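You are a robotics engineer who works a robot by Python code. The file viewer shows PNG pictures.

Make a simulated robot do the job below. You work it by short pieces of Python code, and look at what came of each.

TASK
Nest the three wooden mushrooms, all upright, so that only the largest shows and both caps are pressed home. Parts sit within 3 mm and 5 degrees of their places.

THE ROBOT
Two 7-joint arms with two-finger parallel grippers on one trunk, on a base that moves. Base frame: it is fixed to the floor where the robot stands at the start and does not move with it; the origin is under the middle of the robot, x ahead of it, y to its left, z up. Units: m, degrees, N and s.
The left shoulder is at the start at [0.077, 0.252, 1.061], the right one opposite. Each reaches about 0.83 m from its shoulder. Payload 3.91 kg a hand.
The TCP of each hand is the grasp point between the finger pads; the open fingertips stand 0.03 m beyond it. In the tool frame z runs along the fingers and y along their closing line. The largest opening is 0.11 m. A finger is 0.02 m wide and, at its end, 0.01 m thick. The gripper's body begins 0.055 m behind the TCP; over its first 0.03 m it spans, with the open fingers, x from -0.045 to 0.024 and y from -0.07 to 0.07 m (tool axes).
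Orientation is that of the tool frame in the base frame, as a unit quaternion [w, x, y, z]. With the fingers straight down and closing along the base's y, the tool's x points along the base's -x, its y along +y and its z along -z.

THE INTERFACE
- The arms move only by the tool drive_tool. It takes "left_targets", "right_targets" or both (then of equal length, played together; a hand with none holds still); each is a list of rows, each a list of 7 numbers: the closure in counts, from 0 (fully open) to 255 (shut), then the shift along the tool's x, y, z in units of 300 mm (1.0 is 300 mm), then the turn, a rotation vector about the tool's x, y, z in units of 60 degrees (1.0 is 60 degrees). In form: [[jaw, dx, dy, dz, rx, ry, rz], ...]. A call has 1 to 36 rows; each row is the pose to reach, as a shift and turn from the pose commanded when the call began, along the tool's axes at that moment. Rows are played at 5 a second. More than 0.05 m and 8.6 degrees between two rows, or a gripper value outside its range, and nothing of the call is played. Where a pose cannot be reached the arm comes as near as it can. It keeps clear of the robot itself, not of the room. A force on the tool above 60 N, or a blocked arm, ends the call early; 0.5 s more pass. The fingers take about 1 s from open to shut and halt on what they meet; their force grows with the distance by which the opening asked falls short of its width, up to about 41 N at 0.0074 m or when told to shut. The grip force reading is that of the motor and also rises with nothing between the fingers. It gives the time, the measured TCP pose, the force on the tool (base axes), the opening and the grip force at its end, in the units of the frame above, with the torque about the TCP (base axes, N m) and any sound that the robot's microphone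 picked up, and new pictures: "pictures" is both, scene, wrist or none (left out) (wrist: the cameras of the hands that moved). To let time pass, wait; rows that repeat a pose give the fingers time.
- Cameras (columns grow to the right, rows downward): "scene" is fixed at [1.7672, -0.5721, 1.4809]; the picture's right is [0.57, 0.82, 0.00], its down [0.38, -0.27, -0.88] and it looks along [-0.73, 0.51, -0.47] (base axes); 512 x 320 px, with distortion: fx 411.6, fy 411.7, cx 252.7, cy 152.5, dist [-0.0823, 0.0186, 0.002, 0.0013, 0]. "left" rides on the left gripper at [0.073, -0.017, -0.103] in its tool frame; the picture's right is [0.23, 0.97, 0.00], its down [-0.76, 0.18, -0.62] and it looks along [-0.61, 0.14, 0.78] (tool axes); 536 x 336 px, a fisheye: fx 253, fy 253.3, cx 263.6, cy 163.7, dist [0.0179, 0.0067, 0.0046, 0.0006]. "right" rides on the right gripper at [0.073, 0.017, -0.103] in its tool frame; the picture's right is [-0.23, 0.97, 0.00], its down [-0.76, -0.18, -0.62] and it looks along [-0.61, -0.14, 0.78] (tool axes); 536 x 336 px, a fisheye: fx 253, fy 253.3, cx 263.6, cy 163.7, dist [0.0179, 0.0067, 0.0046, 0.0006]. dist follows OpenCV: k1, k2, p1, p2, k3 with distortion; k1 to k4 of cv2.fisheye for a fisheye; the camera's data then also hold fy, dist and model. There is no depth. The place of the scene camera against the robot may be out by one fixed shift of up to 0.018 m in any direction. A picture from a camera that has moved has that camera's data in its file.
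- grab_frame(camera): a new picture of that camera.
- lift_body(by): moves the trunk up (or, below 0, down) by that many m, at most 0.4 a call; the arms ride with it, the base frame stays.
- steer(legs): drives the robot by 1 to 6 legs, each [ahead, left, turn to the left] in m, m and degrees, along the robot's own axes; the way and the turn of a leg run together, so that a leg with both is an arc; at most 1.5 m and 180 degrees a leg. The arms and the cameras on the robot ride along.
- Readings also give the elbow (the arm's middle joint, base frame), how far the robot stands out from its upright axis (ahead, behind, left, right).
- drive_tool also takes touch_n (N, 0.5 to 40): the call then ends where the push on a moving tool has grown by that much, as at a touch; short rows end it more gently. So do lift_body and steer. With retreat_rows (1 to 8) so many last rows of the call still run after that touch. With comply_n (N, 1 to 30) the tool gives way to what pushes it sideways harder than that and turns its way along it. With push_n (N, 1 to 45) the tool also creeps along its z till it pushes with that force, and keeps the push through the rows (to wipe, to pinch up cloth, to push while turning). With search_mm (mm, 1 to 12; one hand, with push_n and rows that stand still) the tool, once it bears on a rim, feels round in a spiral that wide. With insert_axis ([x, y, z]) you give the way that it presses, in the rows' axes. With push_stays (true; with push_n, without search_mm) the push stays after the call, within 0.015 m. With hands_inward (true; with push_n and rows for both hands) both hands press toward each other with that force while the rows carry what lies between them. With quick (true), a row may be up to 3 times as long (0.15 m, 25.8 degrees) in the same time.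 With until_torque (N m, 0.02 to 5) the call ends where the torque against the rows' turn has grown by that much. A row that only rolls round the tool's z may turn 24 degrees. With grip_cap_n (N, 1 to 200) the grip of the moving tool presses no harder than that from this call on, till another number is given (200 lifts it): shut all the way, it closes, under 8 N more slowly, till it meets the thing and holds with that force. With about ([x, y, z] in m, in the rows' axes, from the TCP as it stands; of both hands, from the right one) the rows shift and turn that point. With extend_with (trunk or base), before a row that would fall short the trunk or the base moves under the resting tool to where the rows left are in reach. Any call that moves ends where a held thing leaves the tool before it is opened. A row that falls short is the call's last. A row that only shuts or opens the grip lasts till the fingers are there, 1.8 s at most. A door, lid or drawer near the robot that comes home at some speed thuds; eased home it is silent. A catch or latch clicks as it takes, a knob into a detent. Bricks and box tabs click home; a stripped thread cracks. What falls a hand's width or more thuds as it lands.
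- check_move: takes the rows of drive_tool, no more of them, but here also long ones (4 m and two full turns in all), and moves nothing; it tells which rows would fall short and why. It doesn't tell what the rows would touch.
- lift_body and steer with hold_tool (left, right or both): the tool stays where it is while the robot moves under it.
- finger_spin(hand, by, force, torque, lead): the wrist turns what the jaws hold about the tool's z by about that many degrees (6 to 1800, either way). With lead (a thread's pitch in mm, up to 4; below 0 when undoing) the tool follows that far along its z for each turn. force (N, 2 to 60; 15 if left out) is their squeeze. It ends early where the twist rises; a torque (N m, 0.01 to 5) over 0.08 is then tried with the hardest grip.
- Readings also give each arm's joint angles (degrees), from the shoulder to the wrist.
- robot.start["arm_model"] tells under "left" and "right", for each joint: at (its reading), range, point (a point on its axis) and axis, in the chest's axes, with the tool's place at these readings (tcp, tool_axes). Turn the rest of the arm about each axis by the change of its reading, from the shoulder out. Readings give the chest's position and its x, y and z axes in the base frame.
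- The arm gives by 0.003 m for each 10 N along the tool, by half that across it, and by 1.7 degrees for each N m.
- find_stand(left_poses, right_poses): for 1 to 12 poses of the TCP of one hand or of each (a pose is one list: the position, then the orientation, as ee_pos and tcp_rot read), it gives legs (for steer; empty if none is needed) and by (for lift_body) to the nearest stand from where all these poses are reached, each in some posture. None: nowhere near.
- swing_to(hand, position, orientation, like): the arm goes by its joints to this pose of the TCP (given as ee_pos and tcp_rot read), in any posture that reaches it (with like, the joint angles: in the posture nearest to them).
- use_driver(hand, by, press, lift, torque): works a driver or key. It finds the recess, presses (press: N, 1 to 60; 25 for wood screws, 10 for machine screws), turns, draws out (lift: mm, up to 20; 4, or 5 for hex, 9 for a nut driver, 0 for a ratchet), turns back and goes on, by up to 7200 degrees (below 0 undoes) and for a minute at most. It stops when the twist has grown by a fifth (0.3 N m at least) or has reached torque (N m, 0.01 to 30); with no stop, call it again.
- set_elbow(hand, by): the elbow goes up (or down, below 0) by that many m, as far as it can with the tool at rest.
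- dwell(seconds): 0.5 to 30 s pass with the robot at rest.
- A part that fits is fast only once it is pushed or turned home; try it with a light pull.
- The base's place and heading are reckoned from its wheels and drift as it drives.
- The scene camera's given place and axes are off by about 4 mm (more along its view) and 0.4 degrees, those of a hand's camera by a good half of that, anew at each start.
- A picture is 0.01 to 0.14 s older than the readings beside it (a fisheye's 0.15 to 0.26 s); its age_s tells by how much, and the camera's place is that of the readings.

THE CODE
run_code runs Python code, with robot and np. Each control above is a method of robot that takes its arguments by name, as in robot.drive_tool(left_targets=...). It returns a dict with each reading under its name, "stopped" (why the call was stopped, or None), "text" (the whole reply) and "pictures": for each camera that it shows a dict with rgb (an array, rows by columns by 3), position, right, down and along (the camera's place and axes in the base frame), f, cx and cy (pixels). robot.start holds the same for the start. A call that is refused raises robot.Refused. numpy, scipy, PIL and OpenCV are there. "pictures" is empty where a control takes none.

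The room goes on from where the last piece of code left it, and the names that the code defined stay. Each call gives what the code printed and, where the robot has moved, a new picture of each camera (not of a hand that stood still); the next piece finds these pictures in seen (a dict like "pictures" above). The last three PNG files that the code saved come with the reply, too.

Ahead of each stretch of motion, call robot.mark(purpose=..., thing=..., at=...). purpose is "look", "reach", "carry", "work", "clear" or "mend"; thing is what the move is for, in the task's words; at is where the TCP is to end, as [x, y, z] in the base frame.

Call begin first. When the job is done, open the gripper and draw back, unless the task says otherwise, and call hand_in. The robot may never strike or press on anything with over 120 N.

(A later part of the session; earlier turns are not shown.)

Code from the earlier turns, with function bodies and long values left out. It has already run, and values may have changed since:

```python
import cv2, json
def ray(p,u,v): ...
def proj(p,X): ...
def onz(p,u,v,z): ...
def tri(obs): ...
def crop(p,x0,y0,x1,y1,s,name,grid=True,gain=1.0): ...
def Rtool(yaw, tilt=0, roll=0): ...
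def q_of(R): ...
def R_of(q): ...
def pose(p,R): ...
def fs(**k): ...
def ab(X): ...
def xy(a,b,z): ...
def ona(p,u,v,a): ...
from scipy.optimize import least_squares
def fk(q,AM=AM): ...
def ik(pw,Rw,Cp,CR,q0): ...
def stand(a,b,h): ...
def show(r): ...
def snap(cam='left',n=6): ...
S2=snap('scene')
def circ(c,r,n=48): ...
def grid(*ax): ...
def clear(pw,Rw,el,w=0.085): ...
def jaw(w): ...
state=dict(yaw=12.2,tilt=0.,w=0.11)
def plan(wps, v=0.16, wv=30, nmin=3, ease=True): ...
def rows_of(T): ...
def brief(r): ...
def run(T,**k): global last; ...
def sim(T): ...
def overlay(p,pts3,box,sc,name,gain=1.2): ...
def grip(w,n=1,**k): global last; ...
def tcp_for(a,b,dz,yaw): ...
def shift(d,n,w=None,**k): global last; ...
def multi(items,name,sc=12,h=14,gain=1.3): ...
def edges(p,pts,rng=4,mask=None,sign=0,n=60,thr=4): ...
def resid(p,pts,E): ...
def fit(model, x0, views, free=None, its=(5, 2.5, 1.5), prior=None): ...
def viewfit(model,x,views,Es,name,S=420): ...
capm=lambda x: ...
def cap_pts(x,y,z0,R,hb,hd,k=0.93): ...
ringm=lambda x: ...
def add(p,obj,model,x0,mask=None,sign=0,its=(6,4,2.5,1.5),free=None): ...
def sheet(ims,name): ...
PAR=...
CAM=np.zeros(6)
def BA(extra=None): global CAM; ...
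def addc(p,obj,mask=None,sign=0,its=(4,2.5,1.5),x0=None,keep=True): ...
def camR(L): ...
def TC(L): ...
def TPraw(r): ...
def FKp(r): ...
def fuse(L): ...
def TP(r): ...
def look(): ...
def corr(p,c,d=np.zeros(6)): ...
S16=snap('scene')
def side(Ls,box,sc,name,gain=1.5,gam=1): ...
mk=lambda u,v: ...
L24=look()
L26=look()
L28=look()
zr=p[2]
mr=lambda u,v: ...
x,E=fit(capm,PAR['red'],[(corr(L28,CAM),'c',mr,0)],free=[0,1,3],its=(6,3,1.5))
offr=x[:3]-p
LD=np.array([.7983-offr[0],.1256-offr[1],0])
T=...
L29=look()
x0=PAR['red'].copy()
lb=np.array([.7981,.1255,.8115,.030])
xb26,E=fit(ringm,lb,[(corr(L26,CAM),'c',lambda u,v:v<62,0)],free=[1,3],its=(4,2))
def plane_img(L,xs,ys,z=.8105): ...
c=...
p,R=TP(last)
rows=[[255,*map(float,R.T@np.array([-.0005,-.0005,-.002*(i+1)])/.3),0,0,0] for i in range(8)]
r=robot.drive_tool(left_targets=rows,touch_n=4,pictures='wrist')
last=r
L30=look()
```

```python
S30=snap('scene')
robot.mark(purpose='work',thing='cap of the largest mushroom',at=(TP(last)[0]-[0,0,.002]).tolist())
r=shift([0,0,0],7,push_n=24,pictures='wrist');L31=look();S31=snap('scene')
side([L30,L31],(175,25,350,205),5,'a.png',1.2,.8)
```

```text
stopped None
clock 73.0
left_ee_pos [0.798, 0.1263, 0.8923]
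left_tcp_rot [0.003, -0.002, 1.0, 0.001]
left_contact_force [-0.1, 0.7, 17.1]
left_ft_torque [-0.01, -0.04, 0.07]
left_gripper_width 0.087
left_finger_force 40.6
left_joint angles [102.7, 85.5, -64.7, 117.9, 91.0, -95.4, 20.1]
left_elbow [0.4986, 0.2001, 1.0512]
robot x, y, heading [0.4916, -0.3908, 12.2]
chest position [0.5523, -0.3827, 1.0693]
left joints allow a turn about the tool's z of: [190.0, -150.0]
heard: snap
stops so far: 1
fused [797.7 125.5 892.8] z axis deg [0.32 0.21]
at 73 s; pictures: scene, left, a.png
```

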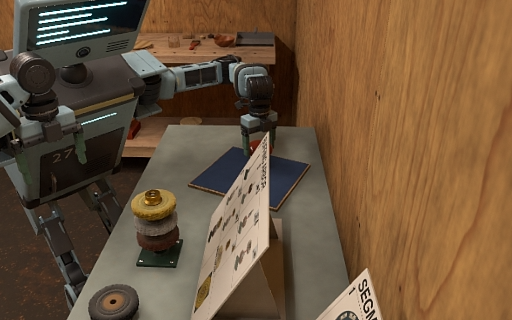

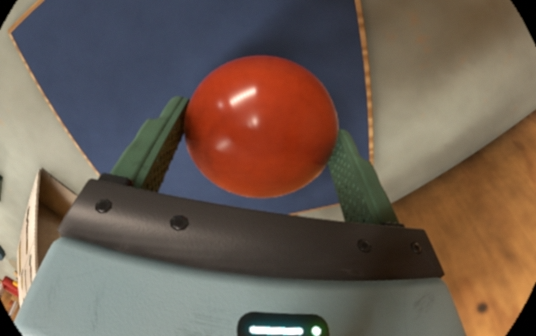

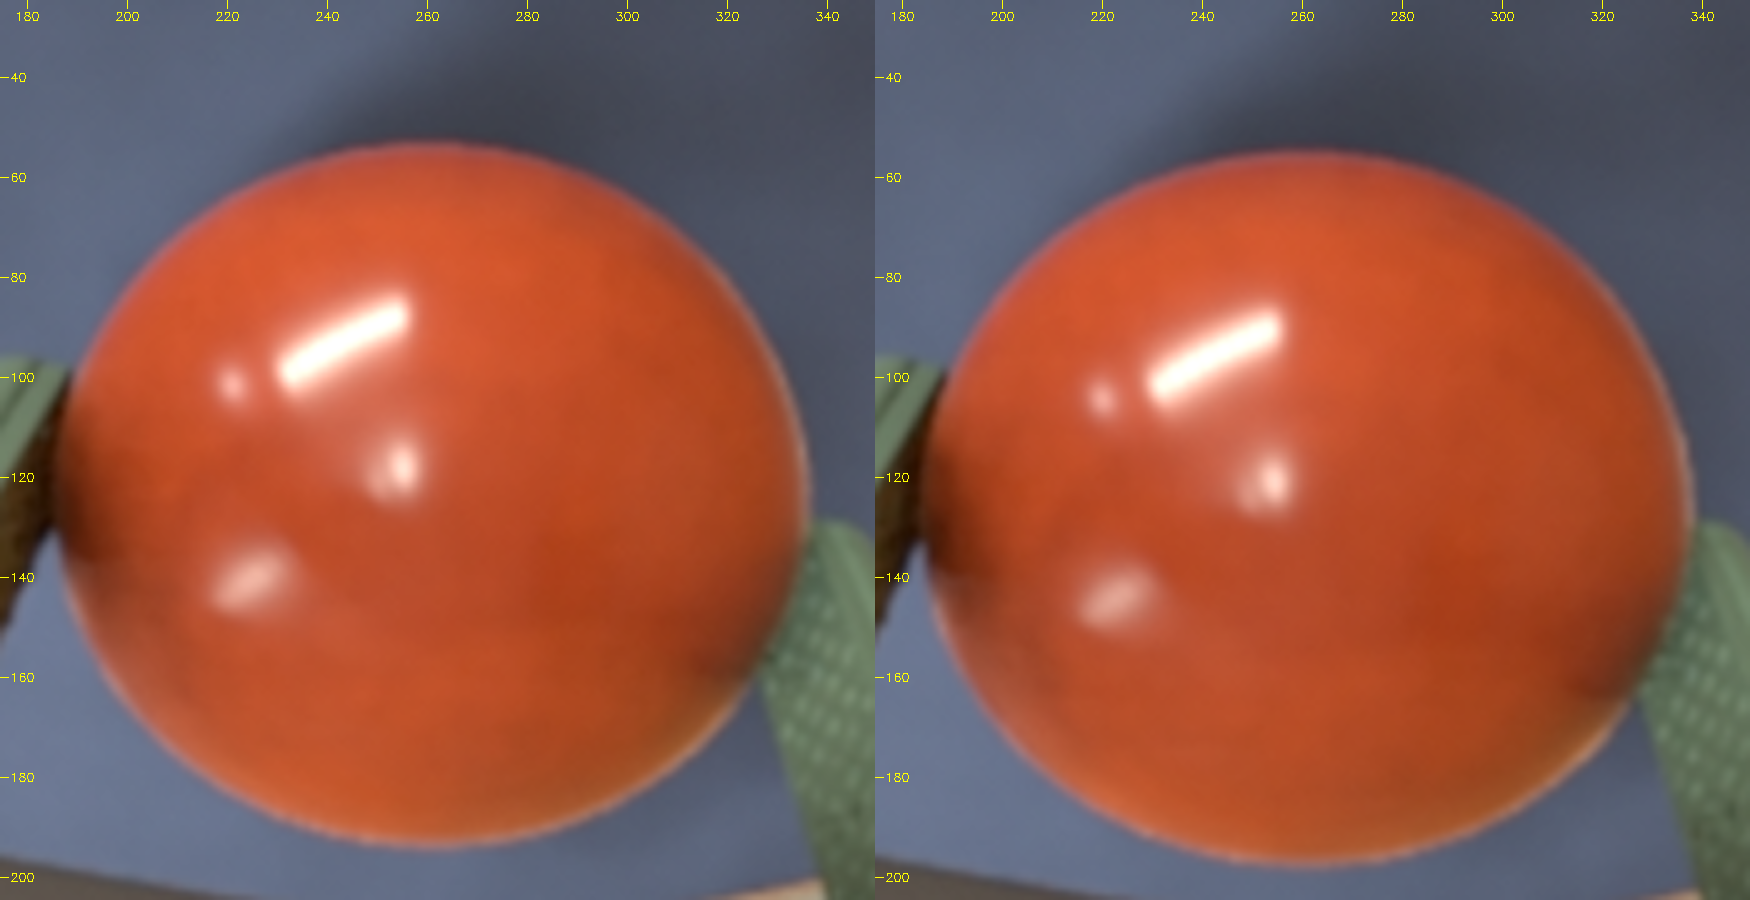

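```python
robot.mark(purpose='work',thing='cap of the largest mushroom',at=(TP(last)[0]+[0,0,.014]).tolist())
r=shift([0,0,.020],5,pictures='wrist');L32=look();S32=snap('scene')
side([L29,L32],(175,25,350,205),5,'a.png',1.2,.8)
side([S16,S31,S32],(238,125,278,168),14,'b.png',1.3,.8)
```

```text
stopped None
clock 74.2
left_ee_pos [0.7971, 0.1263, 0.9025]
left_tcp_rot [0.0, 0.0, 1.0, 0.002]
left_contact_force [0.1, 0.1, -1.0]
left_ft_torque [0.0, -0.02, 0.03]
left_gripper_width 0.087
left_finger_force 41.2
left_joint angles [103.5, 85.3, -63.5, 117.8, 91.9, -97.4, 20.1]
left_elbow [0.5005, 0.1996, 1.0523]
robot x, y, heading [0.4916, -0.3908, 12.2]
chest position [0.5525, -0.3812, 1.0685]
left joints allow a turn about the tool's z of: [190.0, -150.0]
stops so far: 1
fused [797.4 126.  902.9] z axis deg [0.05 0.28]
at 74 s; pictures: scene, left, a.png, b.png
```

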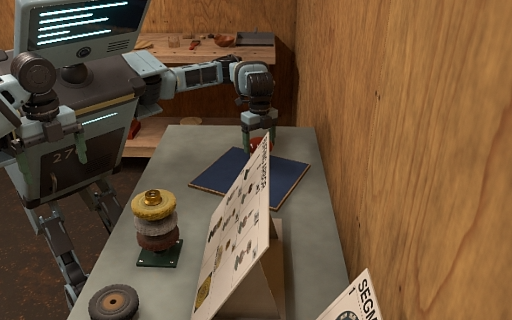

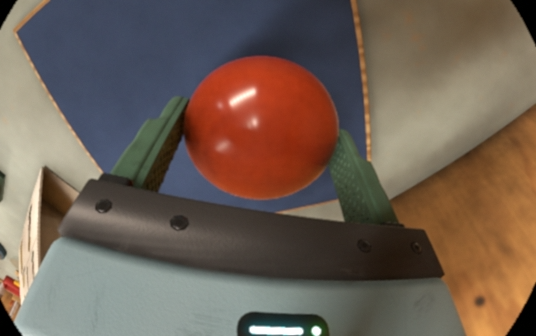

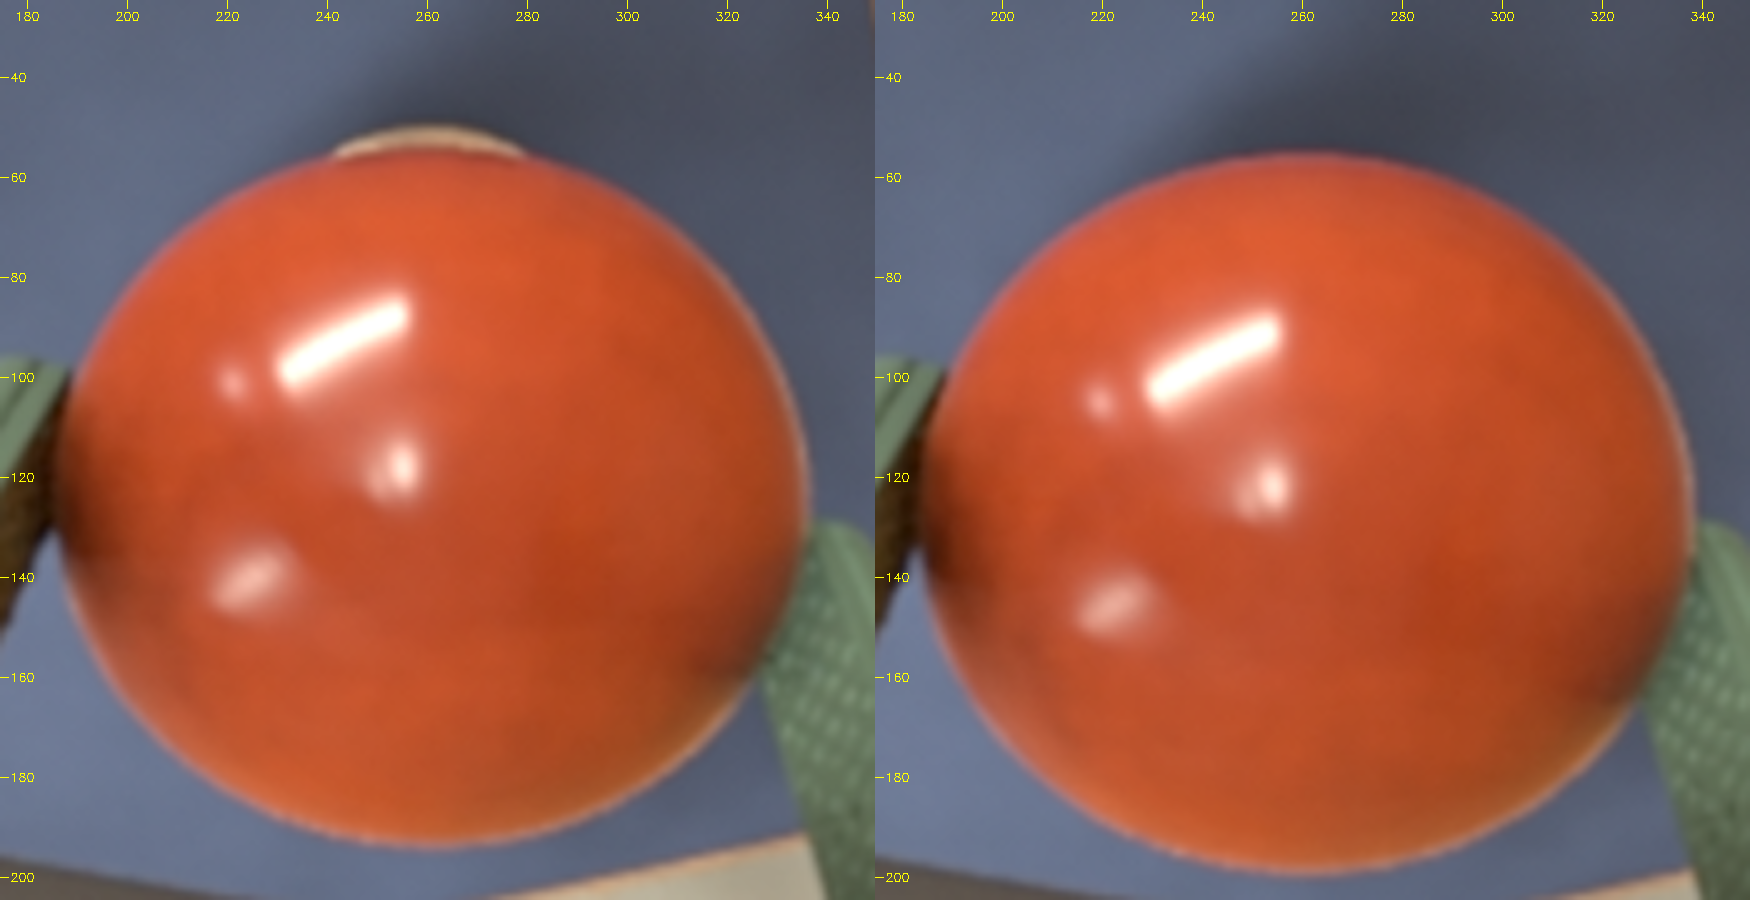

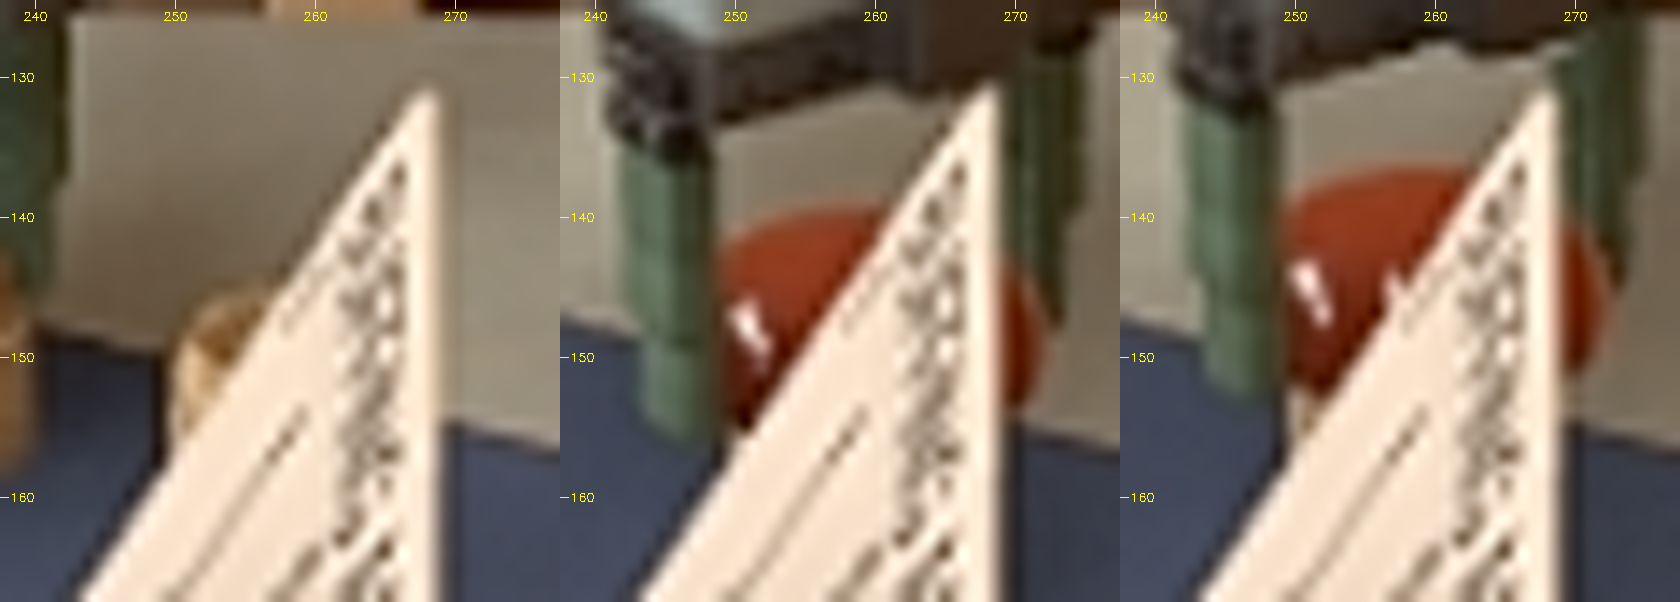

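```python
vfoot=proj(corr(L32,CAM),circ([.7977,.1257,.8115],.02885))[:,1].min();print('foot would show from v',vfoot,'cap edge 55');print(L32['rgb'][48:58,260])
assert vfoot<53.5
robot.mark(purpose='carry',thing='largest mushroom',at=(TP(last)[0]-[0,0,.009]).tolist())
r=shift([0,0,-.013],7,touch_n=3.5,pictures='wrist');L33=look()
```

```text
foot would show from v 53.33646724486279 cap edge 55
[[ 40  42  52]
 [ 39  42  52]
 [ 38  41  51]
 [ 38  41  51]
 [ 37  40  50]
 [ 38  37  47]
 [ 48  35  44]
 [ 77  42  48]
 [111  53  53]
 [130  54  48]]
stopped stopped in row 7 (left hand): the force on the tool changed by as much as was asked; the commanded pose now lies on the row's line, as far along as the tool got
clock 76.4
left_ee_pos [0.7962, 0.1277, 0.8929]
left_tcp_rot [0.0, 0.0, 1.0, 0.002]
left_contact_force [0.3, 0.7, 0.2]
left_ft_torque [0.0, 0.0, -0.01]
left_gripper_width 0.087
left_finger_force 40.2
left_joint angles [102.2, 85.6, -64.1, 118.0, 91.0, -95.7, 19.9]
left_elbow [0.5002, 0.2014, 1.0524]
robot x, y, heading [0.4916, -0.3908, 12.2]
chest position [0.5524, -0.3812, 1.0685]
left joints allow a turn about the tool's z of: [190.0, -150.0]
stops so far: 1
stopped in row 7 (left hand): the force on the tool changed by as much as was asked; the commanded pose now lies on the row's line, as far along as the tool got
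fused [797.1 127.1 892.7] z axis deg [0.07 0.22]
at 76 s; pictures: scene, left
```

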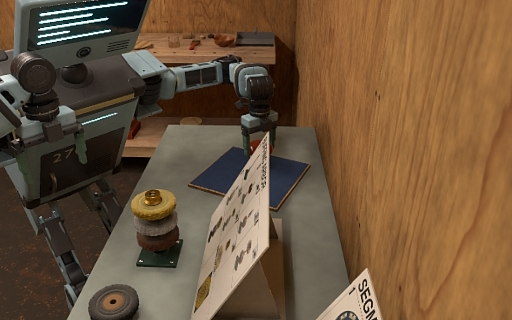

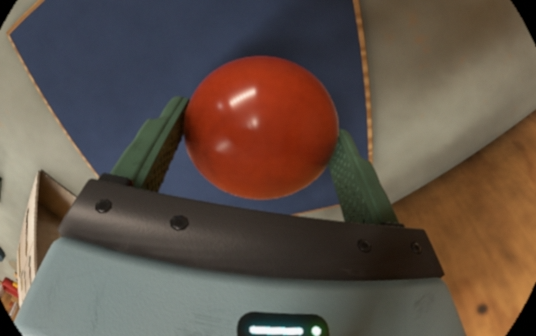

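```python
p,R=TP(last);end=np.array([.76,-.02,.975])
robot.mark(purpose='clear',thing='largest mushroom',at=end.tolist())
r=grip(0.11,pictures='none')
assert r['left_gripper_width']>0.105
T=plan([(p+[0,0,.035],0,0,.11),(p+[-.003,-.012,.066],1,0,.11),(end,10,0,.11)],v=0.12)
c=robot.check_move(left_targets=rows_of(T))['text'];print(c);assert 'every row' in c
r=run(T);L34=look();S34=snap('scene')
crop(L34,300,40,520,220,6,'a.png',gain=1.3)
side([S2,S34],(90,110,390,320),3,'b.png',1.2,.9)
x0=PAR['red'].copy();x0[:3]=[.7975,.1265,.863]
V=[(corr(L34,CAM),'c',None,0)];x,E=fit(capm,x0,V,free=[0,1,2],its=(4,2,1.5))
overlay(corr(L34,CAM),[circ([x[0],x[1],.8115],.02885),circ([x[0],x[1],x[2]+x[4]],x[3])],(330,70,490,220),7,'c.png')
```

```text
stopped None
clock 76.9
left_ee_pos [0.7962, 0.1277, 0.8929]
left_tcp_rot [0.0, 0.0, 1.0, 0.002]
left_contact_force [0.8, 0.7, 0.0]
left_ft_torque [0.02, 0.02, 0.01]
left_gripper_width 0.1099
left_finger_force 0.1
left_joint angles [102.2, 85.6, -64.1, 118.0, 91.0, -95.7, 19.9]
left_elbow [0.5002, 0.2014, 1.0524]
robot x, y, heading [0.4916, -0.3908, 12.2]
chest position [0.5524, -0.3812, 1.0685]
left joints allow a turn about the tool's z of: [190.0, -150.0]
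stops so far: 1
every row is in reach
stopped None
clock 79.7
left_ee_pos [0.7618, -0.0208, 0.9745]
left_tcp_rot [-0.002, -0.086, 0.996, -0.001]
left_contact_force [-0.1, 0.5, 0.0]
left_ft_torque [0.01, -0.03, 0.02]
left_gripper_width 0.1099
left_finger_force 0.1
left_joint angles [114.7, 72.6, -56.9, 137.3, 108.0, -108.8, 64.8]
left_elbow [0.5736, 0.1976, 1.0554]
robot x, y, heading [0.4916, -0.3908, 12.2]
chest position [0.5524, -0.3812, 1.0685]
left joints allow a turn about the tool's z of: [240.0, -110.0]
stops so far: 1
err mm [ 1.8 -0.8 -0.5]
fused [761.2 -21.4 975. ] z axis deg [-0.17 -0.13]
[796.66 125.31 863.71  44.32   8.44  27.51] [(49, 0.48)]
at 80 s; pictures: scene, left, a.png, b.png, c.png
```

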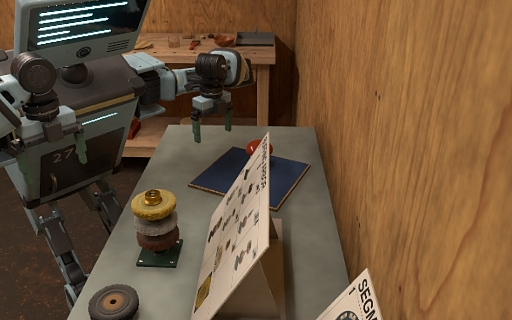

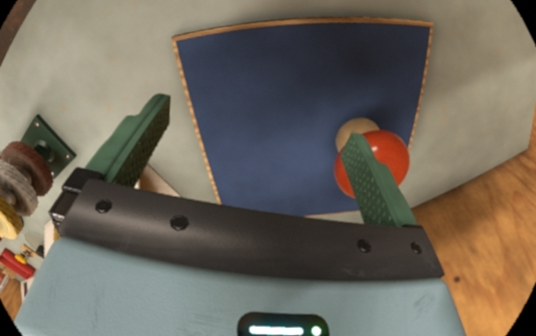

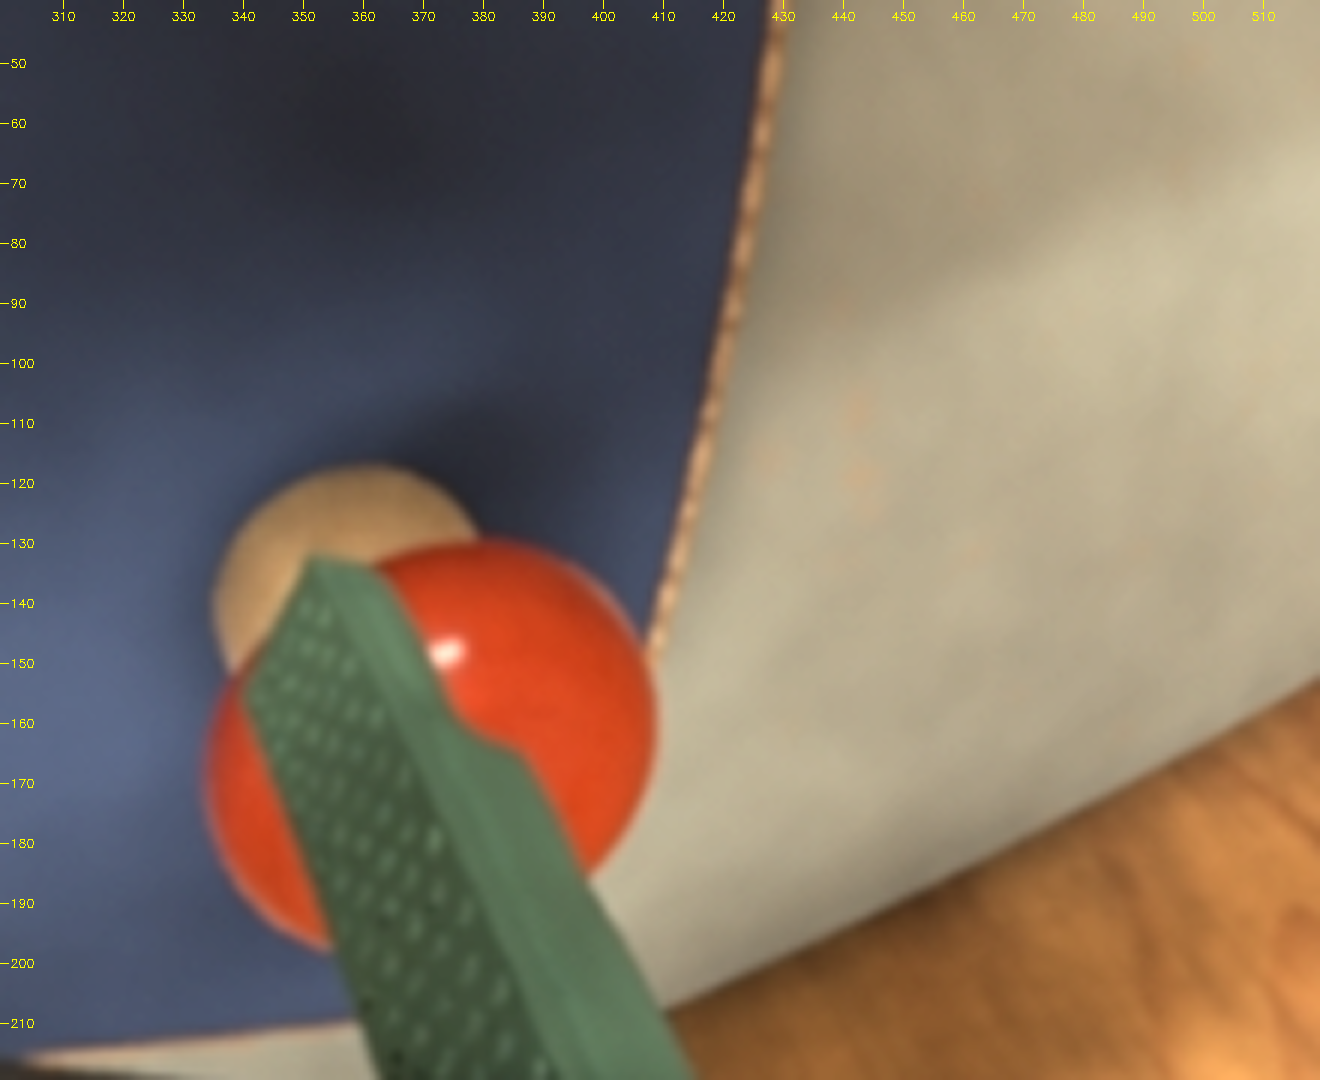

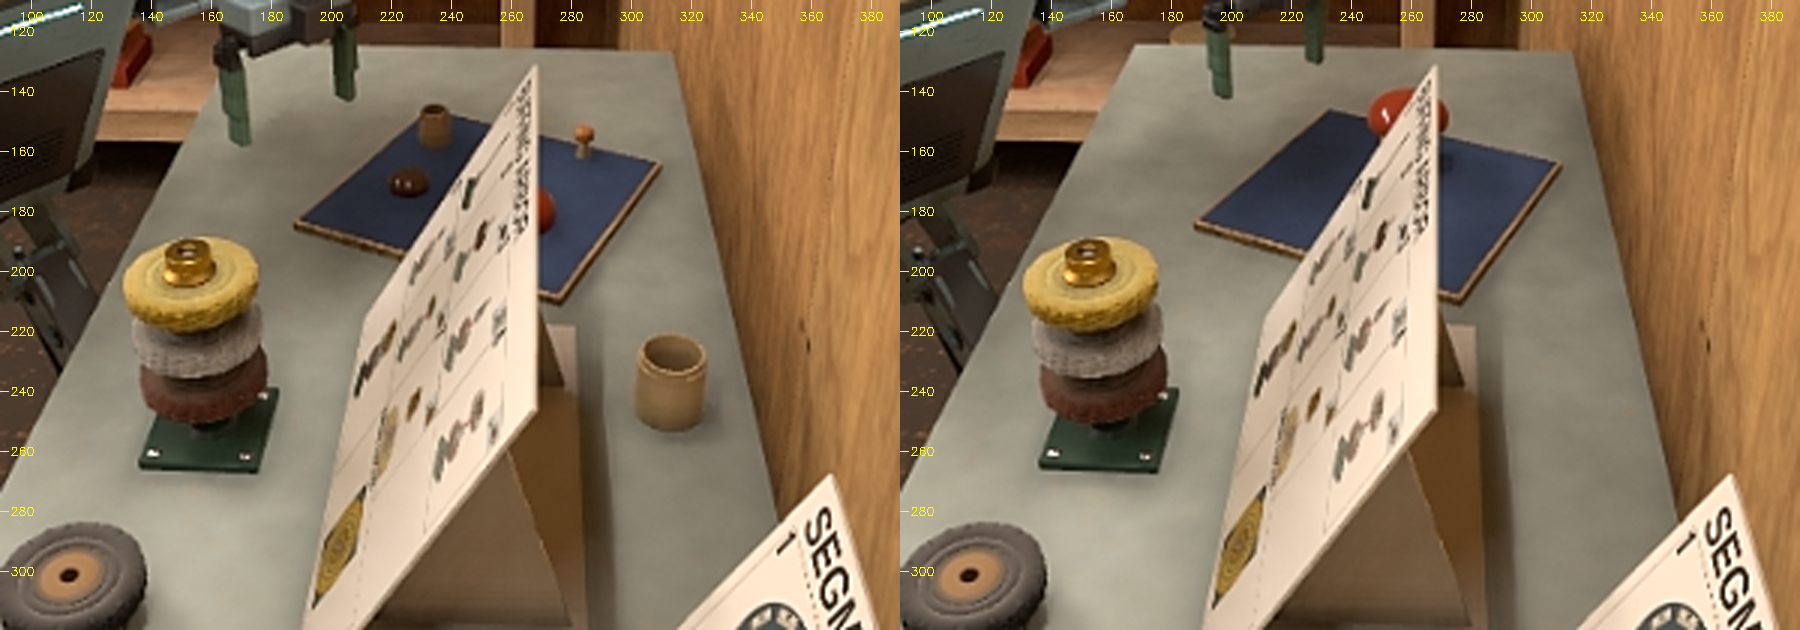

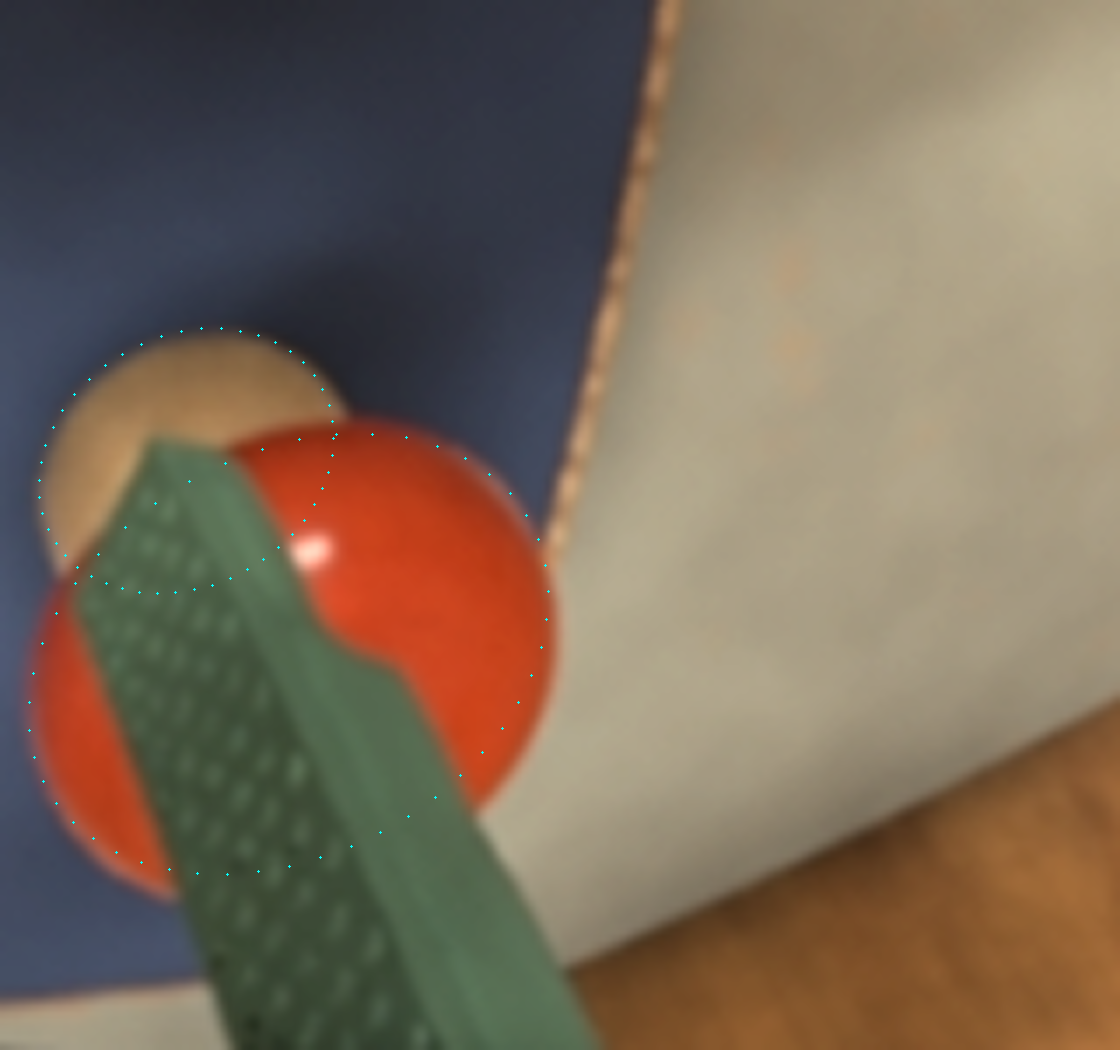

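Request:
hand_in()

```text
Handed in.
```

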